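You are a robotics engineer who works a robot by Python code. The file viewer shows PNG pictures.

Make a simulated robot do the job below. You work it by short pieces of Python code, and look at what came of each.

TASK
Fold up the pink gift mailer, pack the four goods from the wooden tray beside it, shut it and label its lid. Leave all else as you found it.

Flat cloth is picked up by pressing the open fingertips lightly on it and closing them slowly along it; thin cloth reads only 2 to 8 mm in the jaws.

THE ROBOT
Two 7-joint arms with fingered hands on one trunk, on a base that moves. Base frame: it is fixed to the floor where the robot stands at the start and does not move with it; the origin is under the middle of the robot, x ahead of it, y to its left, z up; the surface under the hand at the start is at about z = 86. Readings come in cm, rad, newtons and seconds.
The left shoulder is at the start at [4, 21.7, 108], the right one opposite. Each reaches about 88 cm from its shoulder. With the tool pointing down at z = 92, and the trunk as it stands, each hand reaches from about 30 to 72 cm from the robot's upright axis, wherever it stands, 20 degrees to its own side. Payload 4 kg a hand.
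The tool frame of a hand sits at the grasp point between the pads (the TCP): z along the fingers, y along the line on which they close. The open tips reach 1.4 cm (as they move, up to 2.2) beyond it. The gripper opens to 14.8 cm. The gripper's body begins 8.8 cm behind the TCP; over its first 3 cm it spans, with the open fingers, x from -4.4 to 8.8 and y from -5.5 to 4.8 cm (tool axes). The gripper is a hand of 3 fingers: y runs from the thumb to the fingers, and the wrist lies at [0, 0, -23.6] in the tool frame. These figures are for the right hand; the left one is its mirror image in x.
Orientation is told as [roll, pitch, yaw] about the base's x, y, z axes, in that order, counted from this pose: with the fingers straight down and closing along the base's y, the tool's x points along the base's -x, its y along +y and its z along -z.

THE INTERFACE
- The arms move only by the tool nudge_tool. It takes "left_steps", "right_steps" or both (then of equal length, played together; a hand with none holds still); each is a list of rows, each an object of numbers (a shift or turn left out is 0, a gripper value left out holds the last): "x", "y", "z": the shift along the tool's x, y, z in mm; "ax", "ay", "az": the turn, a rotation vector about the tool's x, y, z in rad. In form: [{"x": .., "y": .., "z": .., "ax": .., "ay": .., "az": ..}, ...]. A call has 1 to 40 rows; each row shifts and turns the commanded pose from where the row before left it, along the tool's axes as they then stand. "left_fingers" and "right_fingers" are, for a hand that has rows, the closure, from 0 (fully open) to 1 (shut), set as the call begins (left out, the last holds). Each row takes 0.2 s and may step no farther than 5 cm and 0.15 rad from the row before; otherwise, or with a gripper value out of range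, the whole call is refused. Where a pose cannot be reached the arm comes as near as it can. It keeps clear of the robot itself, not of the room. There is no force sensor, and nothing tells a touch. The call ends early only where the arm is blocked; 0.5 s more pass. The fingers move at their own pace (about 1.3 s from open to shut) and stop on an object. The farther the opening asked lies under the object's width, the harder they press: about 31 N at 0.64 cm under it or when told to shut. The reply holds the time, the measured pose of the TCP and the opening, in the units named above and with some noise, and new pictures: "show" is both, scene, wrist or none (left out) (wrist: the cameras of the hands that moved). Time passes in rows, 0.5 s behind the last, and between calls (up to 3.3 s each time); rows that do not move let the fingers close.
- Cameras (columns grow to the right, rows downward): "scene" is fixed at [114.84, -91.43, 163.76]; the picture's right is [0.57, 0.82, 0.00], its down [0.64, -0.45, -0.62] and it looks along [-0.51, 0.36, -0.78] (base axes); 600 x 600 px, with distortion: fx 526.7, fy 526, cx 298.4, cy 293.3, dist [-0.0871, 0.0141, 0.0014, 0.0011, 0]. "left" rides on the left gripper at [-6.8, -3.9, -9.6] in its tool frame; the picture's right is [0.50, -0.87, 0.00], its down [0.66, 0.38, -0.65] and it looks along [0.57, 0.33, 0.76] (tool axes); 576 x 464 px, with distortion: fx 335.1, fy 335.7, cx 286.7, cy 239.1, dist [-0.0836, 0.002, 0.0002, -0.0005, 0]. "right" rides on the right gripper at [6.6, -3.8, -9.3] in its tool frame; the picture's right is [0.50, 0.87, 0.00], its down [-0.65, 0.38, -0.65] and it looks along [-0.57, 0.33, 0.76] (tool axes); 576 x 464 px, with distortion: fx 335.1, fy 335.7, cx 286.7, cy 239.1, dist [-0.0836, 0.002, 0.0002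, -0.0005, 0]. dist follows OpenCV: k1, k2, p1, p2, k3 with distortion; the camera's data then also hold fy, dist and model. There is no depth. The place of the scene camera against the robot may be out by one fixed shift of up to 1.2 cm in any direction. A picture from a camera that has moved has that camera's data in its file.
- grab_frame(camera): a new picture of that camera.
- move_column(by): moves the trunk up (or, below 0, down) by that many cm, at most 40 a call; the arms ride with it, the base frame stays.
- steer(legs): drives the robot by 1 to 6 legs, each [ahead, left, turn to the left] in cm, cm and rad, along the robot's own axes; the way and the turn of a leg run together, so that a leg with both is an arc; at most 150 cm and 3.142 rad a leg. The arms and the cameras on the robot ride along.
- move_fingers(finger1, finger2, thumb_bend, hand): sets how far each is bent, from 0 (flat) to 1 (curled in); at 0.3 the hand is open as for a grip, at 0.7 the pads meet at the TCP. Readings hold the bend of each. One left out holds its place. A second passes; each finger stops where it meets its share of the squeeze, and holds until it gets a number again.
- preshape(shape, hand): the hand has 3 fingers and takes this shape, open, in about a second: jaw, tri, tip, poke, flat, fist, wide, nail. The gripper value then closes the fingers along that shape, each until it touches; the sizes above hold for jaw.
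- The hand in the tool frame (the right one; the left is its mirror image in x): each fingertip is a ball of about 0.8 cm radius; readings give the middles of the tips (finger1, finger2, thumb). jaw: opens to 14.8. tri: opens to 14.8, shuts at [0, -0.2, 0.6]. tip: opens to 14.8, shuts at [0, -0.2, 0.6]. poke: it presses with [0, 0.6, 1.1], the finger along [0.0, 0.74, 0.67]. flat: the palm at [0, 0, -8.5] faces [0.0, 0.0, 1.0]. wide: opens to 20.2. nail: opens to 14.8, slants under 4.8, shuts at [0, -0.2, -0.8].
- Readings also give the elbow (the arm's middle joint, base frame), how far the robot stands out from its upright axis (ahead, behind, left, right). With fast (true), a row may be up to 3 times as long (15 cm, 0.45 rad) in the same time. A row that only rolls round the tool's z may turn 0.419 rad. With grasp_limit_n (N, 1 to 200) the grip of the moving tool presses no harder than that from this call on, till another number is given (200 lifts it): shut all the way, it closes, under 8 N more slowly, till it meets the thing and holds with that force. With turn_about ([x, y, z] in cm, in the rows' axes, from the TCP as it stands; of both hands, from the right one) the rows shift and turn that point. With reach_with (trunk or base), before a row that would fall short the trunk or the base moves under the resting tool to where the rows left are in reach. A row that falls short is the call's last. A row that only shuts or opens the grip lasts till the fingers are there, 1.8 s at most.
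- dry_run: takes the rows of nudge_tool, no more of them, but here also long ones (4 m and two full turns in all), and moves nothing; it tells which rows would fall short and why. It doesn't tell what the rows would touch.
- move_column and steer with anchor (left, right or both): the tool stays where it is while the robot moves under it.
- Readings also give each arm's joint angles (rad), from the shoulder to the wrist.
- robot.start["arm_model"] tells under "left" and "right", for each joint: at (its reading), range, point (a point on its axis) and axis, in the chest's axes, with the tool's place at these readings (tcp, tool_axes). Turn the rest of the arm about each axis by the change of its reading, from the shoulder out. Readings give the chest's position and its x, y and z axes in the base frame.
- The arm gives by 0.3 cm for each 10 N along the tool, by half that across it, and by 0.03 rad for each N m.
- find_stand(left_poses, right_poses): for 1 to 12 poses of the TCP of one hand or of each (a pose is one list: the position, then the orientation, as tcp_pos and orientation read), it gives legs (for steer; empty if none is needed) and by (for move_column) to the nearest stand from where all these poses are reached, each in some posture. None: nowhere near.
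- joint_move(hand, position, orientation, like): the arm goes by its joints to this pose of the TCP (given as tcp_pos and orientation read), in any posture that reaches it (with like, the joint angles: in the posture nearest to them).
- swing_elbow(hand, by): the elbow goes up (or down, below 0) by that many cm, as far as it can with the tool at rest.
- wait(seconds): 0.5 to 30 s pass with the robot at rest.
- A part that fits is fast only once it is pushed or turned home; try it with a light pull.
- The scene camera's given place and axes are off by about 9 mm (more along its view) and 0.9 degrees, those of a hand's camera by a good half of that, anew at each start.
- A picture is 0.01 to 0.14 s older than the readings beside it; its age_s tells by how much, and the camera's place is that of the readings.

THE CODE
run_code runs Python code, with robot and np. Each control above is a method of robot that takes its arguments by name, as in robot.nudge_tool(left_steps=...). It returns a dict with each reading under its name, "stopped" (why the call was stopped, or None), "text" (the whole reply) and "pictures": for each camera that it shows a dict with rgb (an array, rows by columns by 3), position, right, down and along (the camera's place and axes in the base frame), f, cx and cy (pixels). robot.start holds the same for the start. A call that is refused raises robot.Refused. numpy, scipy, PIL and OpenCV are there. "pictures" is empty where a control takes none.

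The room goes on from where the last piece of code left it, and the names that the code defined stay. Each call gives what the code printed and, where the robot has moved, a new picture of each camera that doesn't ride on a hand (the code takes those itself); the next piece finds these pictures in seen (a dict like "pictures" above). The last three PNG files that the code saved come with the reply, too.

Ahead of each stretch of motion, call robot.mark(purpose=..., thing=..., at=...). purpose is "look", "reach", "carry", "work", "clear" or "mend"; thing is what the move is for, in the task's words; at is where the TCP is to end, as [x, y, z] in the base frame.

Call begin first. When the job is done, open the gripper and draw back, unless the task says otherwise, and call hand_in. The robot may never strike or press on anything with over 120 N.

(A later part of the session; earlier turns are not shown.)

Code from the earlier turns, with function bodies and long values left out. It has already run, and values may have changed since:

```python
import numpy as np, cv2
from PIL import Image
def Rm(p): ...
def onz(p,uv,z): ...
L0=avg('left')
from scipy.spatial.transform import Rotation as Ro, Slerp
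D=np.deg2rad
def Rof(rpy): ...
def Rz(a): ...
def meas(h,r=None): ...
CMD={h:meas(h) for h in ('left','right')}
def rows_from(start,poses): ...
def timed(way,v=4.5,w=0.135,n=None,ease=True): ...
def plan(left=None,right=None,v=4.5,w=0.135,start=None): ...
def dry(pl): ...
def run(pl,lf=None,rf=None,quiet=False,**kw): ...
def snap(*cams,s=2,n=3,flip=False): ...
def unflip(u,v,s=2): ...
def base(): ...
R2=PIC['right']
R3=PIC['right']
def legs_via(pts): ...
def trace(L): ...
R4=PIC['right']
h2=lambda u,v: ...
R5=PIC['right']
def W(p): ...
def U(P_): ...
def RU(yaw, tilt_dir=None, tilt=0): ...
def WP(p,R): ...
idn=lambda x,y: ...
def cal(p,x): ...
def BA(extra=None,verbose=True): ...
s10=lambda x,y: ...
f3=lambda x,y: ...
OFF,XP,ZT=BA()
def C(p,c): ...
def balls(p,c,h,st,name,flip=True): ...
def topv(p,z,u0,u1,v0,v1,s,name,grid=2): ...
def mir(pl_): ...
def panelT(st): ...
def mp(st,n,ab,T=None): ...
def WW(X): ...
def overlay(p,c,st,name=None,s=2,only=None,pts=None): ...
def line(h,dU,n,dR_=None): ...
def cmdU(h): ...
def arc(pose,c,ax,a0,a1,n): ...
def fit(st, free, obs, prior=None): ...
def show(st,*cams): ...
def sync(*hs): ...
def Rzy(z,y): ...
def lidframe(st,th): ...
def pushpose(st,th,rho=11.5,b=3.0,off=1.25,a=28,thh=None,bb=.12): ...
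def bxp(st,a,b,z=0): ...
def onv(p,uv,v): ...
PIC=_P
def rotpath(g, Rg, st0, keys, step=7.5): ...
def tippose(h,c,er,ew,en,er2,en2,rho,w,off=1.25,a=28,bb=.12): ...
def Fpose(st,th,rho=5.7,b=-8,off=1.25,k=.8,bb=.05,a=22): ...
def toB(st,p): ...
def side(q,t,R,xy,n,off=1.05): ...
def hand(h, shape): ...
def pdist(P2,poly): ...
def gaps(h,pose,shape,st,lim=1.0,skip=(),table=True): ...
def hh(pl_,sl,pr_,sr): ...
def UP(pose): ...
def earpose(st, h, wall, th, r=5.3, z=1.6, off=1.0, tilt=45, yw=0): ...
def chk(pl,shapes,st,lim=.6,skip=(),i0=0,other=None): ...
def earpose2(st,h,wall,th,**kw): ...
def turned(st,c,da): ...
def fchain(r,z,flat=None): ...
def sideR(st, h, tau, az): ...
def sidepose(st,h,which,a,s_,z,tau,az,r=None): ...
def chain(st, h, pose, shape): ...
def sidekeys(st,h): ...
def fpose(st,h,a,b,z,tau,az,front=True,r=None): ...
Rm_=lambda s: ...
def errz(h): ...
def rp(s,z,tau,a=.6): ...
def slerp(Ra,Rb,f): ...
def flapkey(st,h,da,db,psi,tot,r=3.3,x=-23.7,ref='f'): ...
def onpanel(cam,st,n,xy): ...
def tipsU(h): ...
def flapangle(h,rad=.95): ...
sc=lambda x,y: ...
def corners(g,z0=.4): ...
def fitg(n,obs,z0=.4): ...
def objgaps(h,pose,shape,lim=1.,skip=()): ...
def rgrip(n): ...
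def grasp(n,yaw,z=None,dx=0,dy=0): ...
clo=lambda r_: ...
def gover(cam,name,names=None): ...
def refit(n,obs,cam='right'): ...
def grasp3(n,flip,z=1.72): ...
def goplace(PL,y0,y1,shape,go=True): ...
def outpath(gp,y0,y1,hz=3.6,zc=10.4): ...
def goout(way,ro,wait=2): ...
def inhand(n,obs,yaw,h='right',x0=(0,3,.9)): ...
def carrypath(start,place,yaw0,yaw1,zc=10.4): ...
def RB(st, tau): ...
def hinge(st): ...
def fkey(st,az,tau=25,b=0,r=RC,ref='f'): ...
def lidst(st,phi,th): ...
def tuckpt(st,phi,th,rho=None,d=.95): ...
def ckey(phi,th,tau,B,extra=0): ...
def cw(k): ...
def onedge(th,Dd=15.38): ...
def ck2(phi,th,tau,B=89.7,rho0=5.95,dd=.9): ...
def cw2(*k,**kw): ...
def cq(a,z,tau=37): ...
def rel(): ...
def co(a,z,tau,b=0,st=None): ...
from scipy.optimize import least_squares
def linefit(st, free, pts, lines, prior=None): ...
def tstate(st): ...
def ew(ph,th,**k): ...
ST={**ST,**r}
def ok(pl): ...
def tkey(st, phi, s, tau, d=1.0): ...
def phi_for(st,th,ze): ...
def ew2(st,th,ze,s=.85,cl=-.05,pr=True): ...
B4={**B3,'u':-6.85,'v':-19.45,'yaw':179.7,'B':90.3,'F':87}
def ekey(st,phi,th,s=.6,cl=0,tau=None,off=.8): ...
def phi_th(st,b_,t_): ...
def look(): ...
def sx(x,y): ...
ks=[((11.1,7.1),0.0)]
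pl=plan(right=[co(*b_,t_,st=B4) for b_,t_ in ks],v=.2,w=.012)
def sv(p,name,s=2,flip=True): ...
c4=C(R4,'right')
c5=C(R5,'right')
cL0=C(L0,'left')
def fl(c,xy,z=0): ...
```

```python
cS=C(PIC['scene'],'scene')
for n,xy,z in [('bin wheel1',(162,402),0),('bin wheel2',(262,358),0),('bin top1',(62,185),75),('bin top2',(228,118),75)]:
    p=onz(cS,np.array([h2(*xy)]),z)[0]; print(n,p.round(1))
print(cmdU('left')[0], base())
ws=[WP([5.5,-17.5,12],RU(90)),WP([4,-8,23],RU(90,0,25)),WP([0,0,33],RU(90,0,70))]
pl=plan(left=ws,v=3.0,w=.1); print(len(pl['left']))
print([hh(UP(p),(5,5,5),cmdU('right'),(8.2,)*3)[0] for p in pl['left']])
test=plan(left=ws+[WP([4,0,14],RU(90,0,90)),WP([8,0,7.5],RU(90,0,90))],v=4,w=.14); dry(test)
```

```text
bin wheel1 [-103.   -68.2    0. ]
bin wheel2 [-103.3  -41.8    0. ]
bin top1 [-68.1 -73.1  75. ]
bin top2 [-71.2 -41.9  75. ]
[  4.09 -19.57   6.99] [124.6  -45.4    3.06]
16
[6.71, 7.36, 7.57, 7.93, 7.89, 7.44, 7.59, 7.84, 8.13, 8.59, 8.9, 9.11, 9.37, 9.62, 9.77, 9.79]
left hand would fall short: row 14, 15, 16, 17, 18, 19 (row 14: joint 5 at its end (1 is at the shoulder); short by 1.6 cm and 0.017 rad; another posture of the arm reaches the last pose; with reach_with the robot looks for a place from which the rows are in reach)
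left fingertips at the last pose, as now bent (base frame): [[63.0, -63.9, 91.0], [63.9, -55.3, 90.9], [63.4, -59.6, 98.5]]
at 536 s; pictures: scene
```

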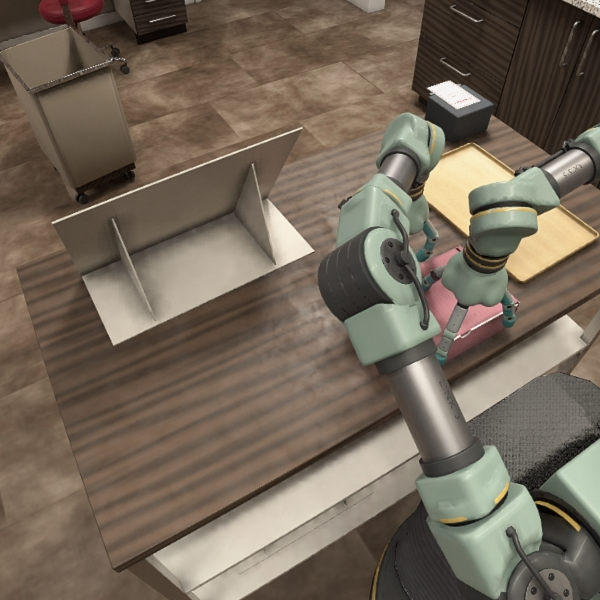

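```python
am=robot.start['arm_model']
for h in ('left','right'):
    print(h,{k:v for k,v in am[h].items() if k!='joints'} if 'joints' in am[h] else am[h])
    if 'joints' in am[h]:
        for j in am[h]['joints']: print(j)
def dq(pl):
    n=len(next(iter(pl.values()))); k=int(np.ceil(n/40))
    kw={h+'_steps':rows_from(CMD[h],(x[::-1][::k])[::-1]) for h,x in pl.items()}
    t=robot.dry_run(**kw)['text'].split('\n')[0]; return 'OK' if t.startswith('every') else t[:170]
for u_,v_,z_,az,yaw in [(14,0,7.5,0,90),(20,0,7.5,0,90),(14,-15,7.5,0,90),(14,12,7.5,0,90),(8,-15,7.5,-30,90),(14,-10,7.5,-30,90),(14,0,22,0,90),(14,0,-5,0,90),(14,0,7.5,0,-90)]:
    R_=lambda t:Rz(D(az))@RU(yaw,0,t)
    ws=[WP([5.5,-17.5,12],RU(90)),WP([4,-8,23],Rz(D(az))@RU(90 if yaw==90 else 0,0,25)),WP([u_-4,v_,30],R_(70)),WP([u_,v_,z_],R_(90))]
    print((u_,v_,z_,az,yaw),dq(plan(left=ws,v=4.5,w=.14)))
```

```text
left {'at': [2.10452, 0.111, -1.73049, 1.25856, -1.71339, 2.02074, -1.11841], 'range': [[-1.15192, 2.96706], [-0.40143, 2.56563], [-2.56563, 2.56563], [0.03491, 2.51327], [-2.86234, 2.86234], [-2.86234, 2.86234], [-3.00197, 3.00197]], 'point': [[3.6, 14.85, 0.07], [3.6, 21.86, 0.05], [12.96, 23.09, 5.63], [35.31, 22.99, 18.39], [41.41, 16.22, 20.64], [49.51, -0.77, 22.18], [49.55, -0.78, 16.68]], 'axis': [[0.0, -1.0, 0.0019], [-0.5119, 0.0016, 0.859], [-0.8537, -0.1118, -0.5086], [0.4903, 0.1564, -0.8574], [-0.4291, 0.8996, -0.0813], [0.3753, 0.7802, 0.5004], [-0.0065, 0.0028, 1.0]], 'slides': [False, False, False, False, False, False, False], 'tcp': [49.66, -0.83, -1.39], 'tool_axes': [[-1.0, 0.0, -0.0065], [0.0, 1.0, -0.0028], [0.0065, -0.0028, -1.0]]}
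right {'at': [0.01396, 2.28848, -0.159, 1.99177, -1.33396, 1.41407, 1.39766], 'range': [[-1.15192, 2.96706], [-0.40143, 2.56563], [-2.56563, 2.56563], [0.03491, 2.51327], [-2.86234, 2.86234], [-2.86234, 2.86234], [-3.00197, 3.00197]], 'point': [[3.6, -14.44, 0.12], [3.6, -21.45, 0.14], [3.48, -29.69, 7.36], [6.15, -49.23, 23.9], [15.41, -49.54, 22.37], [32.55, -45.53, 15.53], [32.59, -45.54, 10.03]], 'axis': [[0.0, -1.0, 0.0019], [-0.9998, 0.0, -0.0176], [-0.0116, -0.752, 0.659], [0.1452, 0.6508, 0.7452], [0.9077, 0.2121, -0.362], [0.1522, 0.852, -0.501], [0.0062, -0.002, -1.0]], 'slides': [False, False, False, False, False, False, False], 'tcp': [32.7, -45.58, -8.04], 'tool_axes': [[-1.0, -0.0002, -0.0062], [-0.0002, 1.0, -0.002], [0.0062, -0.002, -1.0]]}
(14, 0, 7.5, 0, 90) left hand would fall short: row 13, 14, 15, 16, 17 (row 13: joint 3, 5 at its end (1 is at the shoulder); short by 1.3 cm and 0.035 rad; another posture of the arm reache
(20, 0, 7.5, 0, 90) left hand would fall short: row 13, 14, 15, 16, 17 (row 13: joint 5 at its end (1 is at the shoulder); short by 0.7 cm and 0.017 rad; another posture of the arm reaches t
(14, -15, 7.5, 0, 90) left hand would fall short: row 12, 13, 14, 15, 16, 17 (row 12: the arm would meet the other arm; short by 3.2 cm and 0.122 rad; another posture of the arm reaches the la
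(14, 12, 7.5, 0, 90) left hand would fall short: row 14, 15, 16, 17 (row 14: joint 5 at its end (1 is at the shoulder); short by 4.3 cm and 0.052 rad; another posture of the arm reaches the l
(8, -15, 7.5, -30, 90) left hand would fall short: row 15, 16, 17, 18, 19 (row 15: joint 5 at its end (1 is at the shoulder); short by 0.5 cm and 0.0 rad; another posture of the arm reaches the
(14, -10, 7.5, -30, 90) left hand would fall short: row 17, 18, 19 (row 17: joint 5 at its end (1 is at the shoulder); short by 3.1 cm and 0.035 rad; another posture of the arm reaches the last 
(14, 0, 22, 0, 90) left hand would fall short: row 13, 14 (row 13: joint 5 at its end (1 is at the shoulder); short by 2.7 cm and 0.087 rad; another posture of the arm reaches the last pose
(14, 0, -5, 0, 90) left hand would fall short: row 14, 15, 16, 17, 18, 19, 20 (row 14: joint 5 at its end (1 is at the shoulder); short by 4.3 cm and 0.035 rad; another posture of the arm r
(14, 0, 7.5, 0, -90) left hand would fall short: row 28, 29, 30, 31, 32 (row 28: joint 5 at its end (1 is at the shoulder); short by 1.2 cm and 0.017 rad; another posture of the arm reaches t
at 536 s; pictures: scene
```

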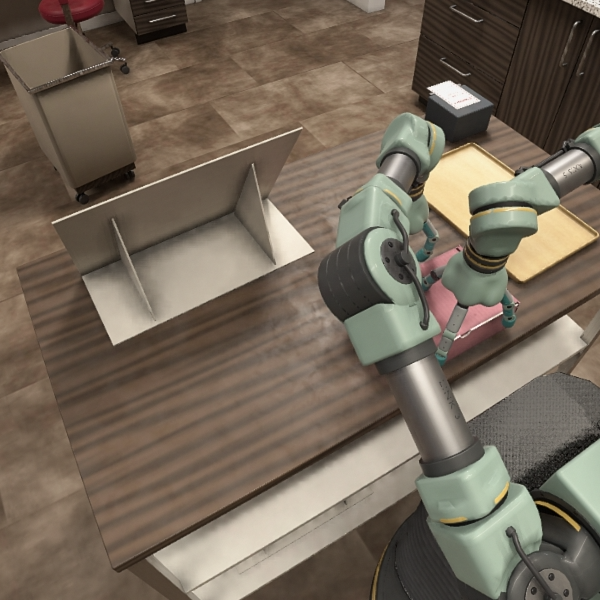

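```python
AM={h:{k:np.array(v,float) for k,v in am[h].items()} for h in am}
def FK(h,q,full=False):
    m=AM[h]; R=np.eye(3); t=np.zeros(3); P_=[]; A_=[]
    for i in range(7):
        ax=m['axis'][i]/np.linalg.norm(m['axis'][i]); pt=m['point'][i]
        P_.append(R@pt+t); A_.append(R@ax)
        Ri=Ro.from_rotvec(ax*(q[i]-m['at'][i])).as_matrix(); t=t+R@(pt-Ri@pt); R=R@Ri
    p=R@m['tcp']+t; Rt=R@m['tool_axes'].T
    return (p,Rt,np.array(P_),np.array(A_)) if full else (p,Rt)
def chest(): return np.array(ST['chest position']),np.array(ST['chest axes']).T
for h in ('left','right'):
    p,Rt=FK(h,ST[h+'_joint angles']); c,Rc=chest(); print(h,(c+Rc@p).round(2),meas(h)[0],np.abs(Rc@Rt-meas(h)[1]).max().round(3))
def IK(h,p,R,q0,w=1e-3):
    m=AM[h]
    def res(q):
        a,b=FK(h,q); return np.r_[(a-p)/10,Ro.from_matrix(b@R.T).as_rotvec(),w*(q-q0)]
    s=least_squares(res,np.clip(q0,m['range'][:,0]+1e-3,m['range'][:,1]-1e-3),bounds=(m['range'][:,0],m['range'][:,1]))
    return s.x,np.linalg.norm(s.fun[:6])
rng=np.random.default_rng(0)
def sols(h,p,R,n=40):
    out=[]; m=AM[h]
    for k in range(n):
        q,e=IK(h,np.array(p,float),R,rng.uniform(m['range'][:,0],m['range'][:,1]))
        if e<2e-3:
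            mg=np.minimum(q-m['range'][:,0],m['range'][:,1]-q).min(); out.append((q,mg,FK(h,q,True)[2][3]))
    return sorted(out,key=lambda o:o[2][2])
for h,y in (('left',20),('right',-20)):
    print(h,ST[h+'_joint angles'])
    for q,mg,el in sols(h,[62,y,-7],RU(90,0,90)): print(q.round(2),round(mg,2),el.round(0))
```

```text
left [ 70.11 -40.45  93.44] [ 69.69 -40.33  92.95] 0.005
right [ 87.63 -42.33  94.46] [ 87.36 -42.25  94.24] 0.002
left [2.117, 0.042, -2.026, 1.143, -1.442, 1.754, 0.393]
[ 0.5   0.11 -0.16  2.19  0.28 -1.34 -2.55] 0.32 [ 24.  25. -30.]
[ 0.55  0.28 -0.31  2.19  0.25 -1.37 -2.3 ] 0.32 [ 25.  31. -29.]
[ 0.57  0.34 -0.37  2.19  0.24 -1.38 -2.21] 0.32 [ 25.  33. -28.]
[ 0.54 -0.4   0.28  2.19  0.42 -1.32  3.  ] 0.0 [ 24.   8. -28.]
[ 0.54 -0.4   0.28  2.19  0.42 -1.32  3.  ] 0.0 [ 24.   8. -28.]
[ 0.54 -0.4   0.28  2.19  2.83  1.32 -0.88] 0.0 [ 24.   8. -28.]
[ 0.54 -0.4   0.28  2.19  0.42 -1.32  3.  ] 0.0 [ 24.   8. -28.]
[ 0.58  0.36 -0.4   2.19  2.59  1.39  0.18] 0.27 [ 25.  34. -27.]
[ 0.62  0.43 -0.48  2.19  0.23 -1.41 -2.06] 0.32 [ 25.  36. -26.]
[ 1.08  0.79 -1.19  2.19  2.46  1.57  0.89] 0.32 [ 29.  46. -12.]
[ 1.32  0.82 -1.51  2.19  2.45  1.63  1.08] 0.32 [30. 47. -6.]
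[ 1.32  0.82 -1.51  2.19  0.28 -1.63 -1.08] 0.32 [30. 47. -6.]
[ 1.66  0.78 -1.95  2.19  2.44  1.71  1.35] 0.32 [31. 46.  1.]
[ 1.92  0.66 -2.32  2.19  2.45  1.77  1.61] 0.24 [33. 42.  9.]
[-1.15  2.54  0.71  2.19  0.43 -1.79 -0.32] 0.0 [33. 41. 11.]
[-1.15  2.54  0.71  2.19  0.43 -1.79 -0.32] 0.0 [33. 41. 11.]
[-1.15  2.54  0.71  2.19  0.43 -1.79 -0.32] 0.0 [33. 41. 11.]
[-1.13  2.56  0.67  2.19  2.46  1.8   1.74] 0.0 [33. 40. 12.]
right [2.162, 0.257, -1.677, 1.916, -1.573, 1.723, 1.082]
[ 0.54 -0.39  0.29  2.19  0.43 -1.32  3.  ] 0.0 [ 24.  -8. -28.]
[ 0.54 -0.4   0.3   2.19  0.44 -1.32  2.99] 0.0 [ 24.  -8. -27.]
[ 0.54 -0.4   0.3   2.19  0.44 -1.32  2.99] 0.0 [ 24.  -8. -27.]
[ 0.54 -0.4   0.3   2.19  0.44 -1.32  2.99] 0.0 [ 24.  -8. -27.]
[ 0.54 -0.4   0.3   2.19  0.44 -1.32  2.99] 0.0 [ 24.  -8. -27.]
[ 0.54 -0.4   0.3   2.19  0.44 -1.32  2.99] 0.0 [ 24.  -8. -27.]
[ 0.54 -0.4   0.3   2.19  0.44 -1.32  2.99] 0.0 [ 24.  -8. -27.]
[ 0.58  0.39 -0.41  2.19  2.6   1.38  0.21] 0.27 [ 25. -34. -27.]
[ 0.59  0.41 -0.43  2.19  0.24 -1.39 -2.11] 0.32 [ 25. -35. -26.]
[ 0.6   0.43 -0.46  2.19  2.58  1.39  0.27] 0.28 [ 25. -35. -26.]
[ 0.81  0.67 -0.82  2.19  2.51  1.48  0.64] 0.32 [ 27. -43. -19.]
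[ 0.82  0.67 -0.83  2.19  0.23 -1.48 -1.64] 0.32 [ 27. -43. -19.]
[ 0.86  0.7  -0.9   2.19  0.23 -1.5  -1.58] 0.32 [ 27. -43. -17.]
[ 0.96  0.76 -1.04  2.19  0.24 -1.53 -1.45] 0.32 [ 28. -45. -15.]
[ 1.2   0.82 -1.36  2.19  0.26 -1.59 -1.19] 0.32 [ 29. -46.  -9.]
[ 1.35  0.83 -1.55  2.19  2.45  1.63  1.12] 0.32 [ 30. -47.  -6.]
[ 1.35  0.83 -1.55  2.19  0.28 -1.63 -1.05] 0.32 [ 30. -47.  -5.]
[ 1.42  0.83 -1.64  2.19  0.29 -1.64 -0.99] 0.32 [ 30. -46.  -4.]
[ 1.56  0.82 -1.82  2.19  0.31 -1.67 -0.85] 0.32 [ 31. -46.  -1.]
[ 1.57  0.82 -1.84  2.19  2.44  1.67  1.28] 0.32 [ 31. -46.  -1.]
[ 1.62  0.8  -1.91  2.19  0.32 -1.69 -0.79] 0.32 [ 31. -46.   1.]
[ 1.7   0.78 -2.01  2.19  0.34 -1.71 -0.71] 0.32 [ 31. -45.   3.]
[ 1.85  0.71 -2.23  2.19  2.44  1.74  1.54] 0.32 [ 32. -44.   7.]
[-1.15  2.53  0.71  2.19  0.42 -1.78 -0.32] 0.0 [ 33. -41.  11.]
[-1.12  2.57  0.65  2.19  0.43 -1.79 -0.26] 0.0 [ 33. -40.  12.]
[-1.12  2.57  0.65  2.19  0.43 -1.79 -0.26] 0.0 [ 33. -40.  12.]
[-1.12  2.57  0.65  2.19  0.43 -1.79 -0.26] 0.0 [ 33. -40.  12.]
[ 2.07  0.52 -2.57  2.19  0.45 -1.8  -0.18] 0.0 [ 33. -38.  13.]
[ 2.07  0.52 -2.57  2.19  0.45 -1.8  -0.18] 0.0 [ 33. -38.  13.]
at 536 s; pictures: none, as the robot has not moved
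```

```python
def RP(x,y,z,az=0,tilt=0,yaw=90):
    b=base(); Rb=Rz(b[2]); return np.array([b[0],b[1],ZT])+Rb@[x,y,z],Rb@Rz(D(az))@RU(yaw,0,tilt)
rw=[(CMD['right'][0]+[0,0,4],CMD['right'][1]),RP(39,-14,22,0,0),RP(42,-27,32,0,0)]
for az,(x,y) in [(-35,(54,-3)),(-45,(52,-5)),(-55,(50,-6)),(-45,(56,-5)),(-45,(52,-12)),(-55,(52,-12))]:
    lw=[WP([5.5,-17.5,12],RU(90)),RP(54,8,23,az/2,25),RP(48,4,32,az,65)]
    p1=plan(left=lw,right=rw,v=4.5,w=.14); st={h:p1[h][-1] for h in p1}
    p2=plan(left=[RP(x-3,y+3,9,az,90),RP(x,y,7.5,az,90),RP(x-3,y+3,12,az,95)],v=4.5,w=.14,start=st)
    pl={'left':p1['left']+p2['left'],'right':p1['right']+[st['right']]*len(p2['left'])}
    print(az,x,y,len(p1['left']),len(pl['left']),dq(pl))
```

```text
-35 54 -3 12 21 left hand would fall short: row 16, 17, 18, 19 (row 16: joint 5 at its end (1 is at the shoulder); short by 2.0 cm and 0.035 rad; another posture of the arm reaches the l
-45 52 -5 13 22 left hand would fall short: row 18, 19, 20 (row 18: joint 5 at its end (1 is at the shoulder); short by 2.9 cm and 0.052 rad; another posture of the arm reaches the last 
-55 50 -6 13 22 OK
-45 56 -5 13 23 left hand would fall short: row 19, 20, 21 (row 19: joint 5 at its end (1 is at the shoulder); short by 4.0 cm and 0.087 rad; another posture of the arm reaches the last 
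-45 52 -12 13 23 left hand would fall short: row 18, 19, 20, 21 (row 18: joint 5 at its end (1 is at the shoulder); short by 3.1 cm and 0.052 rad; the last pose is in reach with the trunk
-55 52 -12 13 23 left hand would fall short: row 20 (row 20: joint 5 at its end (1 is at the shoulder); short by 3.9 cm and 0.07 rad; the last pose is in reach with the trunk moved by -10
at 536 s; pictures: scene
```

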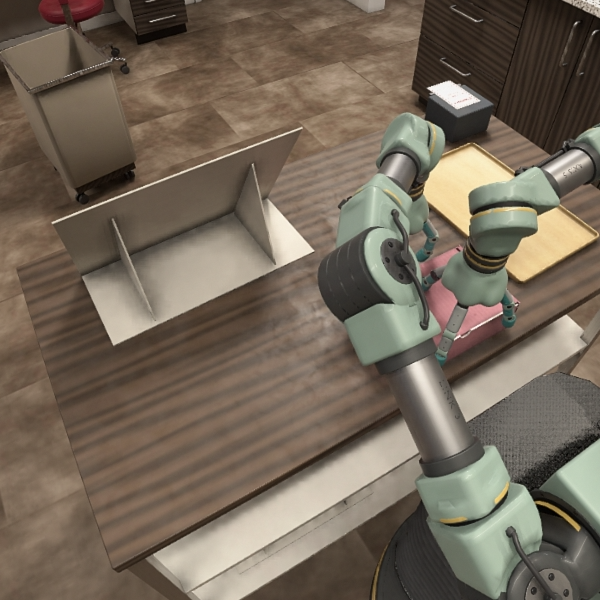

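```python
def track(h,poses,q0,dz=0):
    c,Rc=chest(); q=np.array(q0,float); out=[]
    for p,R in poses:
        q,e=IK(h,Rc.T@(p-c-[0,0,dz]),Rc.T@R,q,w=.01); out.append((q,e))
    return out
for az,x,y,t in [(-55,50,-6,90),(-55,48,2,90),(-65,46,0,90),(-65,46,6,90),(-65,50,6,90),(-75,45,2,90),(-75,45,10,90),(-40,50,0,75),(-40,50,6,75),(-50,50,0,75),(-50,50,6,75),(-30,52,6,75)]:
    lw=[WP([5.5,-17.5,12],RU(90)),RP(54,8,23,az/2,25),RP(46,6,32,az,65)]
    p1=plan(left=lw,right=rw,v=4.5,w=.14); st={h:p1[h][-1] for h in p1}
    p2=plan(left=[RP(x-3,y+3,9,az,t),RP(x,y,7.5,az,t),RP(x-3,y+3,12,az,t+8)],v=4.5,w=.14,start=st)
    pl={'left':p1['left']+p2['left'],'right':p1['right']+[st['right']]*len(p2['left'])}
    tr=track('left',pl['left'],ST['left_joint angles'])
    print(az,x,y,t,tr[-1][0].round(2),round(max(e for q,e in tr),3),dq(pl)[:110])
```

```text
-55 50 -6 90 [ 0.69  0.44 -0.66  2.38 -2.86  0.89  0.22] 0.001 OK
-55 48 2 90 [ 0.74  0.85 -0.75  2.47 -2.86  0.58  0.63] 0.0 OK
-65 46 0 90 [ 0.9   0.91 -0.95  2.42 -2.72  0.32  0.71] 0.0 OK
-65 46 6 90 [ 0.91  1.14 -0.98  2.38 -2.18  0.04  0.38] 0.0 OK
-65 50 6 90 [ 0.88  1.04 -0.89  2.24 -1.2   0.15 -0.66] 0.001 OK
-75 45 2 90 [ 0.91  0.99 -0.93  2.3  -1.02  0.22 -0.86] 0.0 OK
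-75 45 10 90 [ 0.77  1.2  -0.78  2.22 -0.38  0.48 -1.57] 0.0 OK
-40 50 0 75 [ 0.9   0.58 -0.61  2.51 -2.86  1.43  0.26] 0.126 left hand would fall short: row 17, 18, 21 (row 17: joint 4 at its end (1 is at the shoulder); short by 3.3 cm
-40 50 6 75 [ 0.9   0.87 -0.65  2.51 -2.7   1.11  0.43] 0.094 left hand would fall short: row 17, 18, 21 (row 17: joint 4 at its end (1 is at the shoulder); short by 3.4 cm
-50 50 0 75 [ 1.14  0.81 -0.99  2.48 -2.85  1.01  0.66] 0.0 OK
-50 50 6 75 [ 1.43  1.11 -1.36  2.47 -2.85  0.61  0.99] 0.0 OK
-30 52 6 75 [ 0.87  0.71 -0.54  2.51 -2.86  1.43  0.3 ] 0.167 left hand would fall short: row 16, 17, 18, 21 (row 16: joint 4 at its end (1 is at the shoulder); short by 2.
at 536 s; pictures: scene
```

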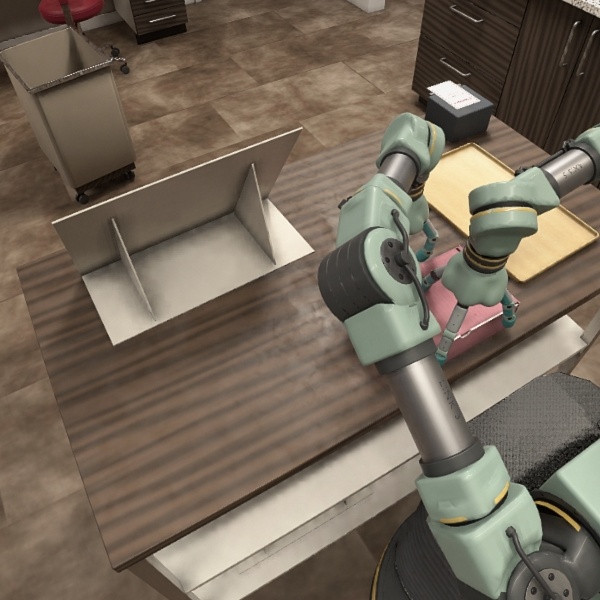

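```python
qf=np.array([1.7,.75,-2.0,2.1,.3,-1.4,-.7])
c,Rc=chest()
trav=RP(54,16,33,0,80)
qt,e=IK('left',Rc.T@(trav[0]-c),Rc.T@trav[1],qf,w=.01); print(qt.round(2),e)
lw=[WP([5.5,-17.5,12],RU(90)),RP(54,12,27,0,15)]
rw=[(CMD['right'][0]+[0,0,4],CMD['right'][1]),RP(39,-12,21,0,0),RP(41,-24,31,0,0)]
pl=plan(left=lw,right=rw,v=3.0,w=.1)
q1=track('left',pl['left'],ST['left_joint angles'])[-1][0]; print(q1.round(2))
for f in np.linspace(0,1,7):
    p,R_=FK('left',q1+(qt-q1)*f); print(p.round(1),R_[:,2].round(2))
for nm,pose in [('pick',RP(62,16,7.5,0,90)),('place',RP(52,5,10,0,75)),('place',RP(52,-5,10,0,75))]:
    print(nm,track('left',timed([trav,pose],3,.1),qt)[-1])
if ok(pl):
    robot.mark(purpose='clear',thing='lid of the pink gift mailer',at=pl['right'][-1][0].round(1).tolist())
    r=run(pl,lf=clo(3.0)); snap('scene','left','right',flip=True)
```

```text
[ 2.5   0.68 -1.85  2.19  1.41 -1.61 -1.03] 0.00021959805977792474
[ 2.49  0.26 -2.08  1.16 -1.5   1.93  0.11]
[53.4 12.  13.1] [ 0.26 -0.   -0.97]
[52.7  1.5 14. ] [ 0.31 -0.46 -0.83]
[50.3 -6.7 20.2] [ 0.3  -0.82 -0.48]
[50.2 -8.2 28. ] [ 0.42 -0.91 -0.07]
[53.3 -3.  31. ] [ 0.68 -0.72  0.15]
[55.6  5.9 26.8] [ 0.92 -0.38  0.06]
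[53.3 16.  19.1] [ 0.99  0.   -0.17]
pick (array([ 1.81,  0.61, -2.14,  2.2 ,  0.51, -1.89, -0.5 ]), np.float64(1.050915897372616e-05))
place (array([ 2.18,  0.18, -2.13,  2.39,  1.35, -2.09, -0.08]), np.float64(1.887339062181825e-05))
place (array([ 2.22, -0.11, -2.08,  2.15,  1.47, -2.  , -0.08]), np.float64(8.35558641525804e-06))
every row is in reach
left fingertips at the last pose, as now bent (base frame): [[71.7, -57.3, 111.7], [72.4, -48.8, 111.8], [64.8, -52.4, 113.7]]
right fingertips at the last pose, as now bent (base frame): [[90.5, -11.2, 116.4], [89.2, -25.4, 116.4], [77.5, -17.3, 116.4]]
left pos [ 69.9  -52.69 113.  ] err [ 0.12  0.1  -0.14] rot err [-0.003, -0.005, -0.005] gap 4.33 bend [0.58, 0.58, 0.58] q [2.499, 0.271, -2.068, 1.176, -1.51, 1.939, 0.113]
right pos [ 85.72 -17.91 116.93] err [-0.05  0.11 -0.21] rot err [-0.005, -0.001, -0.005] gap 14.78 bend [0.3, 0.3, 0.3] q [2.695, 0.548, -2.119, 1.328, -1.698, 2.498, -0.307]
t 539.7 stopped: None ["left joints allow a turn about the tool's z of: [2.967, -2.967]", "right joints allow a turn about the tool's z of: [3.491, -2.618]"]
at 540 s; pictures: scene, scene.png, left.png, right.png
```

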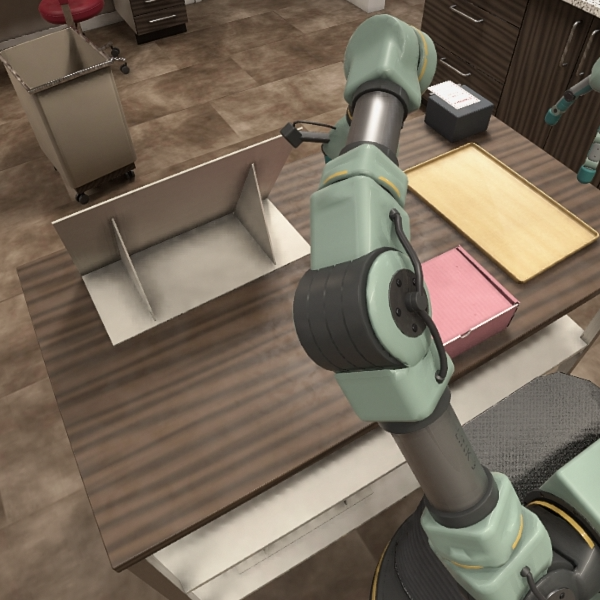

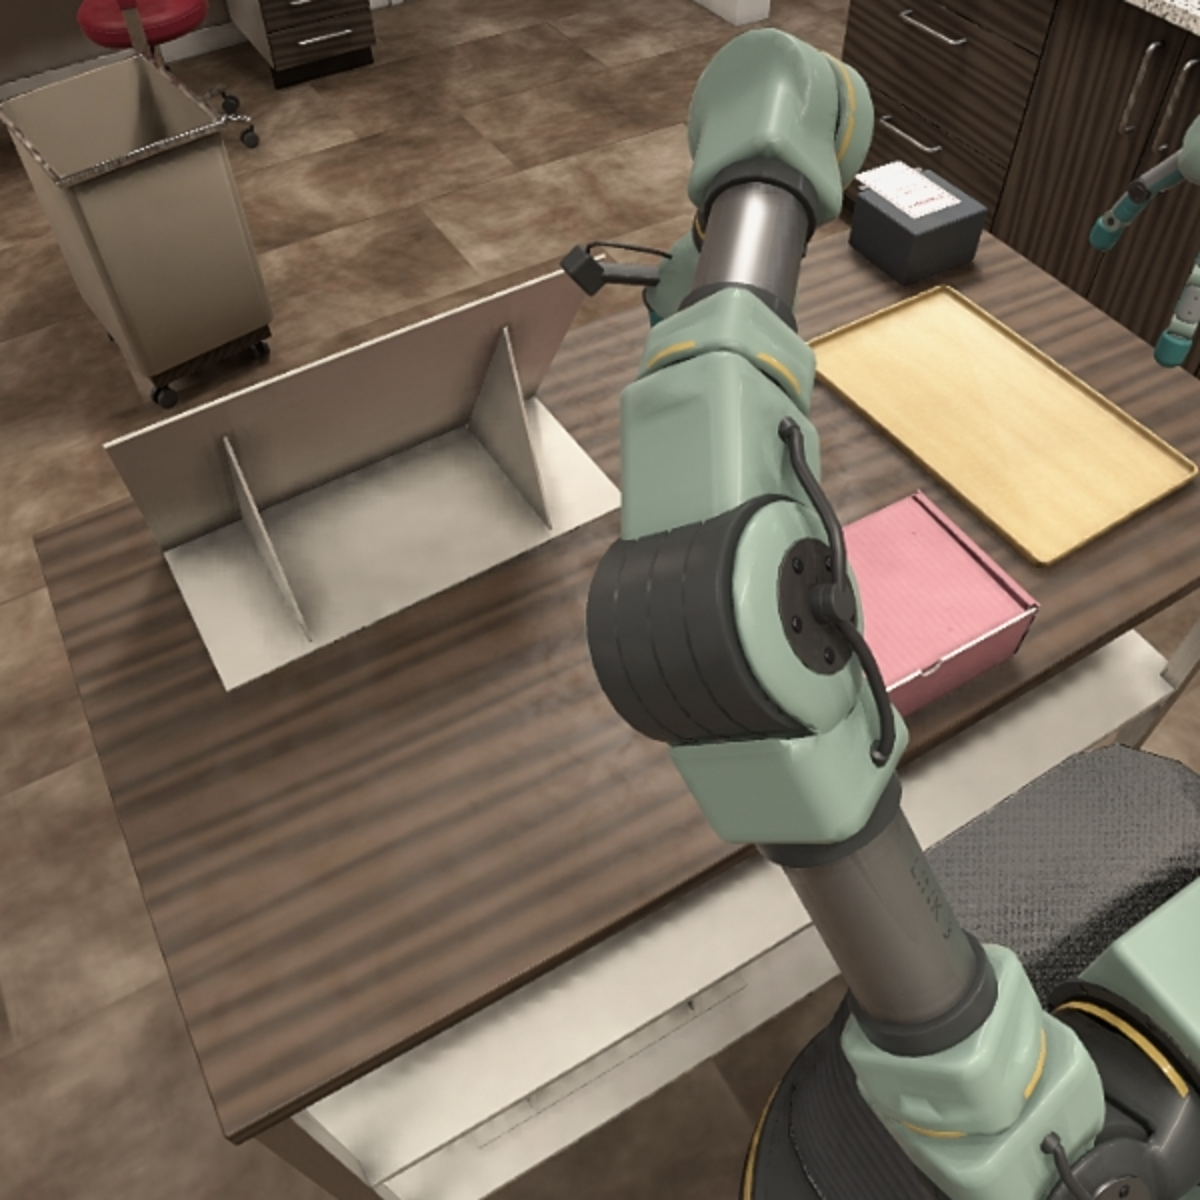

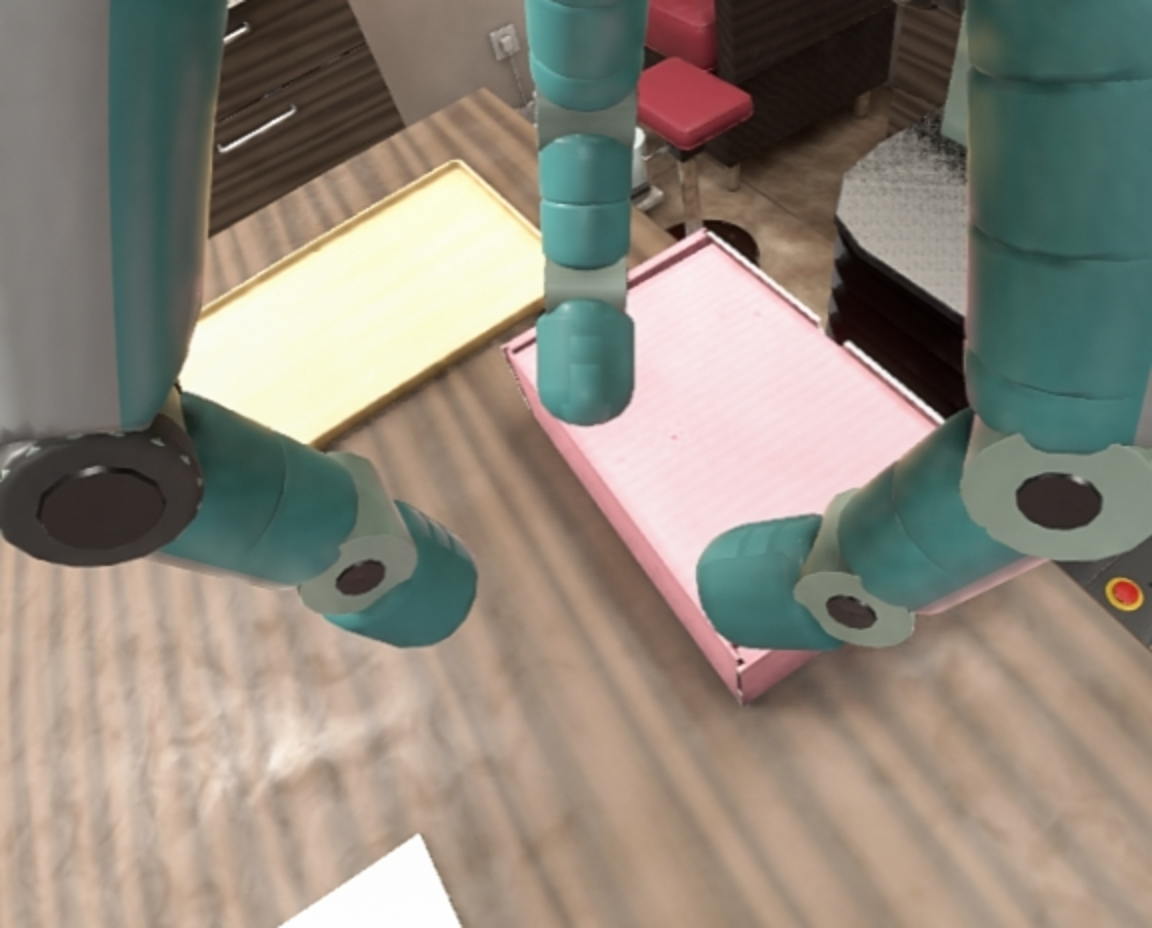

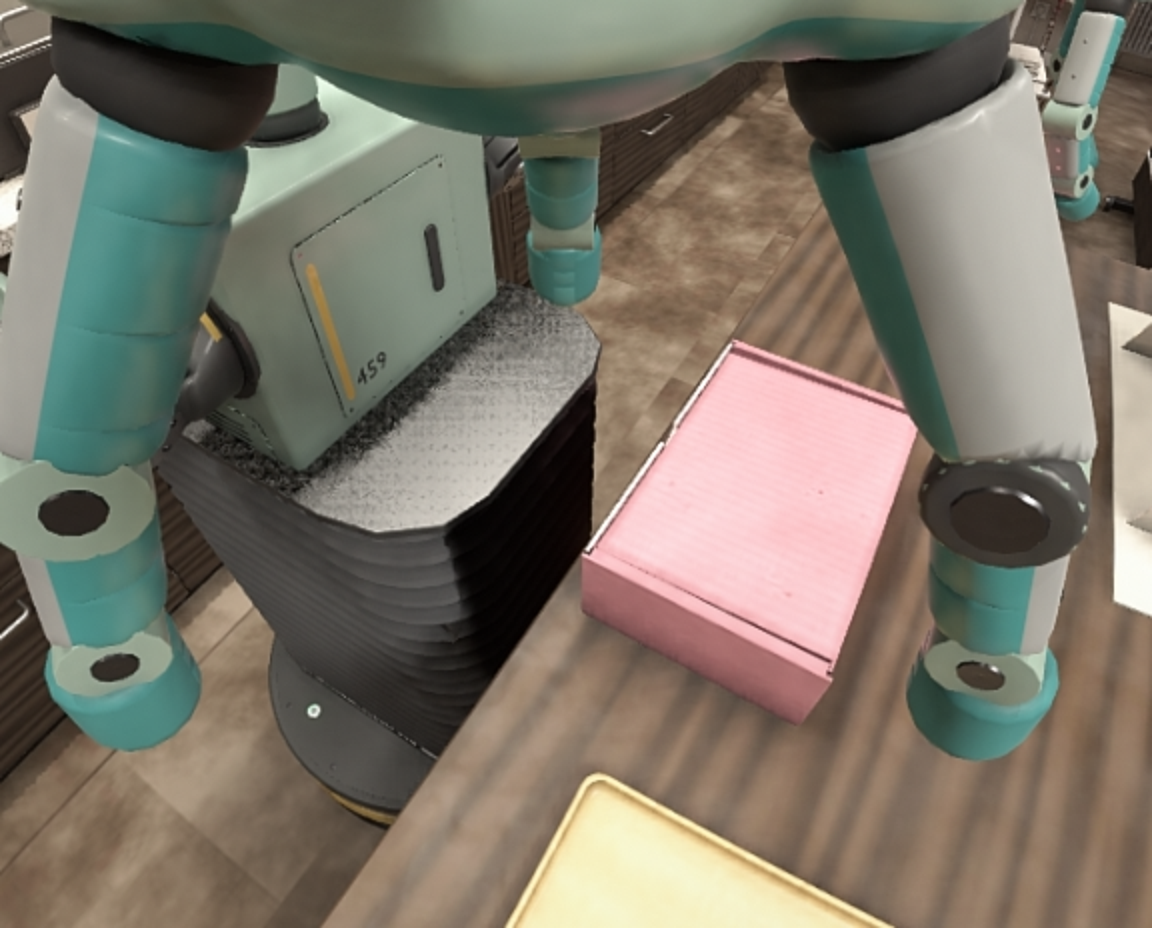

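```python
pts=[('right','oM',(7.8,-19.05),(735,341)),('right','oP',(7.8,19.05),(583,555)),('right','oP',(-7.8,19.05),(833,677)),('right','oP',(7.8,11.85),(582,611)),('right','oP',(-7.8,11.85),(799,724)),('left','oP',(-7.8,19.05),(503,348)),('left','oP',(7.8,19.05),(704,229)),('left','oM',(-7.8,-19.05),(741,673)),('left','oM',(-7.8,-11.85),(744,705)),('scene','oP',(-7.8,19.05),(918,492)),('scene','oP',(7.8,19.05),(1039,605))]
B5=linefit(lidst({**B4,'B':90,'F':90,'u':-7.9},-1.5,88),['u','v','yaw'],pts,[])
show(B5,'left','right')
PB={k:dict(PIC[k]) for k in PIC}
```

```text
{'u': (-7.97, 0.06), 'v': (-19.46, 0.07), 'yaw': (179.54, 0.25)}
res [ 1.5  0.4 -0.2  0.8  0.2 -0.7  0.1  0.4  0.7 -0.5  0.9 -0.1 -0.7  0.7 -0.1  0.8  0.1 -0.9 -1.4 -1.6 -1.2 -0.2 -0.  -0.  -0. ]
at 540 s; pictures: left.png, right.png
```

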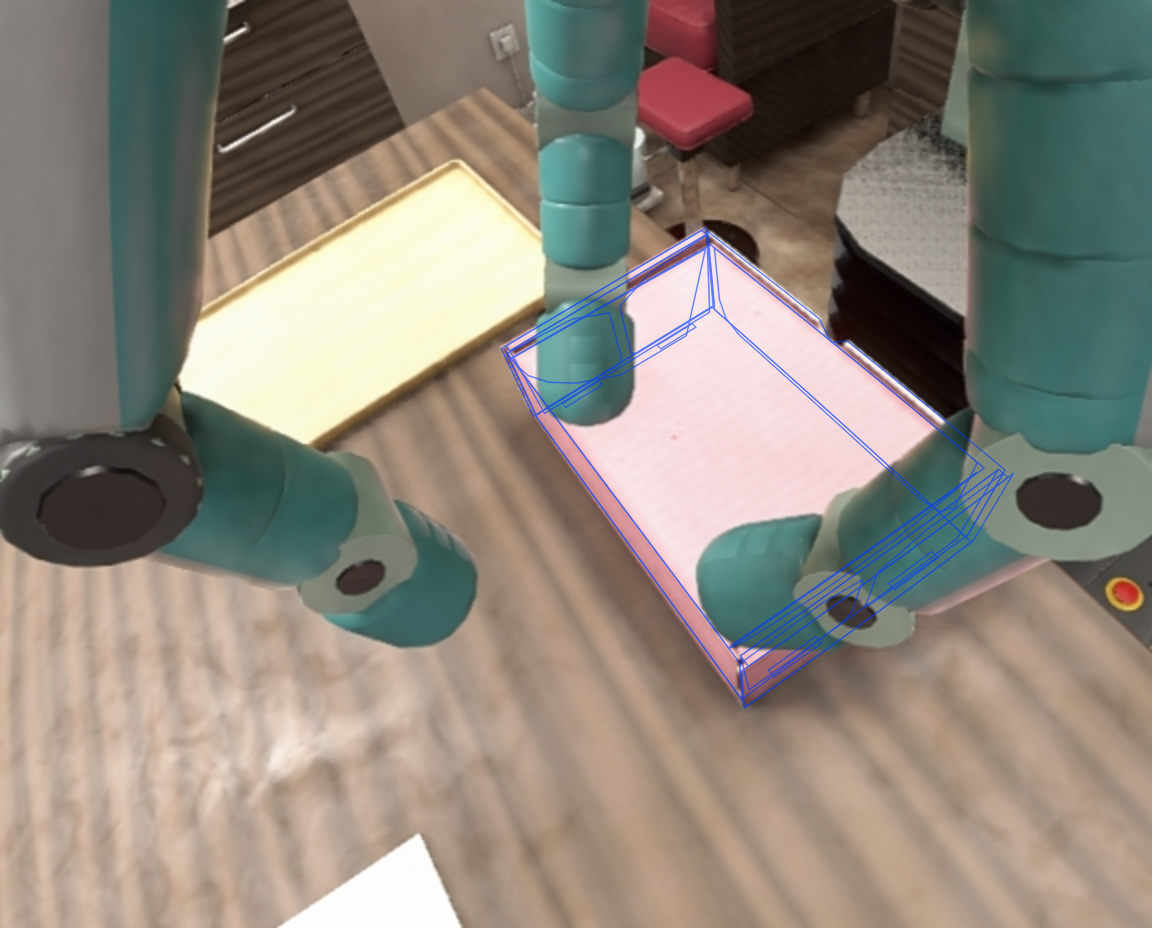

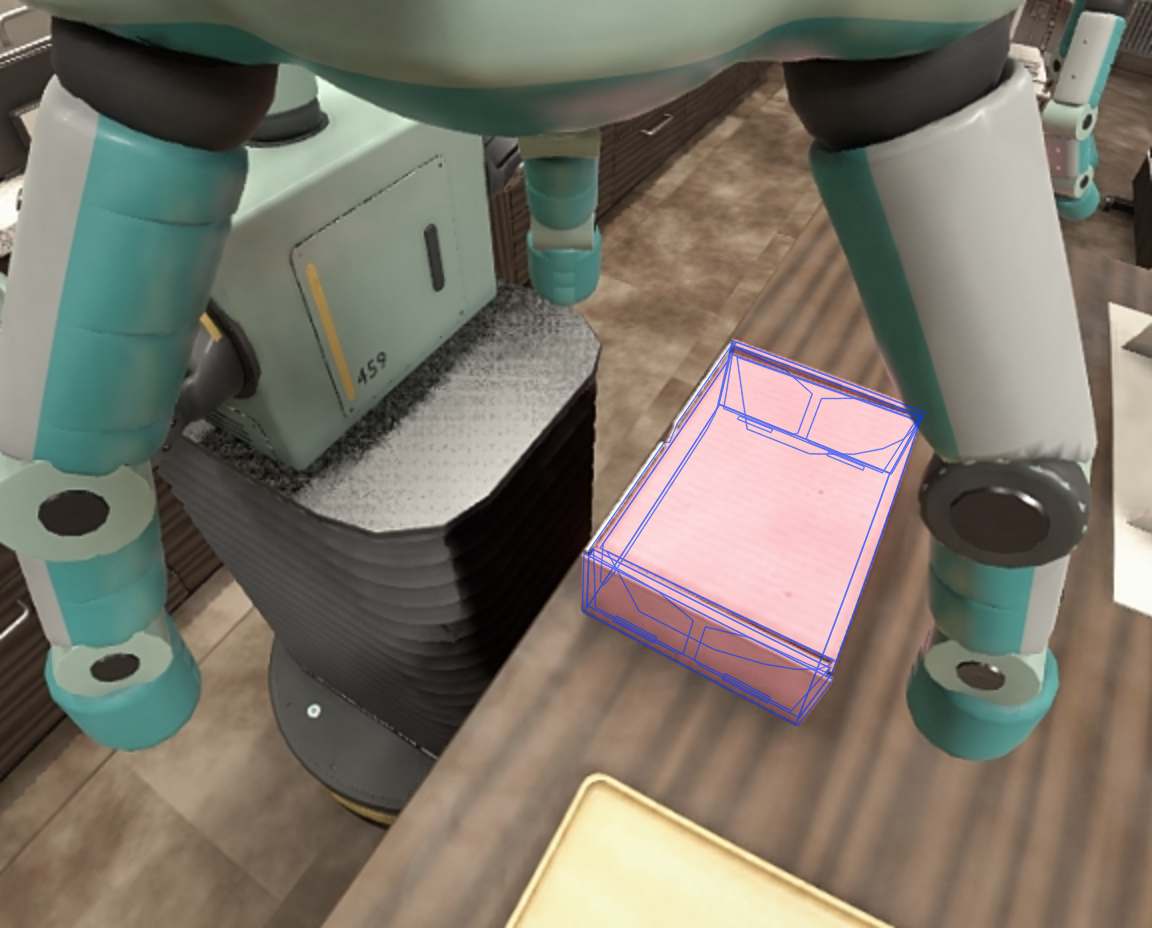

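```python
def rpy(R):
    return Ro.from_matrix(R@Rof([0,0,0]).T).as_euler('xyz').tolist()
print(rpy(meas('left')[1]),ST['left_orientation'])
trav=RP(54,18,35,0,84)
c,Rc=chest(); qt,e=IK('left',Rc.T@(trav[0]-c),Rc.T@trav[1],np.array([2.2,.7,-2.0,2.15,.8,-1.5,-.8]),w=.02); print(qt.round(2),e, np.abs(Rof(rpy(trav[1]))-trav[1]).max())
lab=W([44.6,-65.3,7.45]); hd=-5.3; ax=lab[:2]-(Rz(D(hd))@[63,21,0])[:2]; print(lab,ax)
route=[(127,-108,168),(98,-143,112),(24,-139,78),(-17,-106,18),(ax[0],ax[1],hd)]
L=legs_via(route); T_=trace(L); print(np.round(L,2))
Tu=np.array([U([x,y,0])[:2] for x,y,_ in T_]); dt=np.hypot(np.maximum(0,np.maximum(-18.3-Tu[:,0],Tu[:,0]-45.2)),np.maximum(0,np.maximum(-77-Tu[:,1],Tu[:,1]-42)))
print('table',[dt[i*20:i*20+20].min().round(1) for i in range(5)],'bed',np.hypot(T_[:,0]-15,T_[:,1]+177).min().round(1),'x range',T_[:,0].min().round(1),T_[:,0].max().round(1),'ymin',T_[:,1].min().round(1))
print(T_[::5].round(1).tolist())
sv(R2,'a.png'); sv(R3,'b.png')
```

```text
[-0.2570000000000001, -0.0029999999999998916, -1.6600000000000001] [-0.257, -0.003, -1.66]
[ 2.57  0.73 -1.93  2.2   1.32 -1.53 -1.06] 0.00046033248238815707 8.187894806610529e-16
[33.51  8.81 93.59] [-31.16  -6.28]
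[[-11.55  61.61  -0.12]
 [ -0.29  47.31  -0.98]
 [ 10.59  74.46  -0.59]
 [ -3.05  55.03  -1.05]
 [ -3.07 101.37  -0.41]]
table [np.float64(33.4), np.float64(39.7), np.float64(40.8), np.float64(38.4), np.float64(41.8)] bed 38.8 x range -31.7 127.1 ymin -146.7
[[124.9, -48.5, 3.1], [126.1, -64.1, 3.0], [126.9, -79.8, 3.0], [127.1, -95.5, 3.0], [126.5, -110.3, 2.9], [122.2, -121.3, 2.6], [115.3, -130.9, 2.4], [106.3, -138.6, 2.2], [94.3, -143.9, 1.9], [75.7, -146.5, 1.8], [56.9, -146.3, 1.6], [38.4, -143.3, 1.5], [21.3, -138.5, 1.3], [8.3, -134.0, 1.0], [-3.0, -126.2, 0.8], [-12.0, -115.8, 0.5], [-18.7, -101.2, 0.3], [-25.5, -76.8, 0.2], [-29.8, -51.8, 0.1], [-31.6, -26.6, -0.0]]
at 540 s; pictures: a.png, b.png
```

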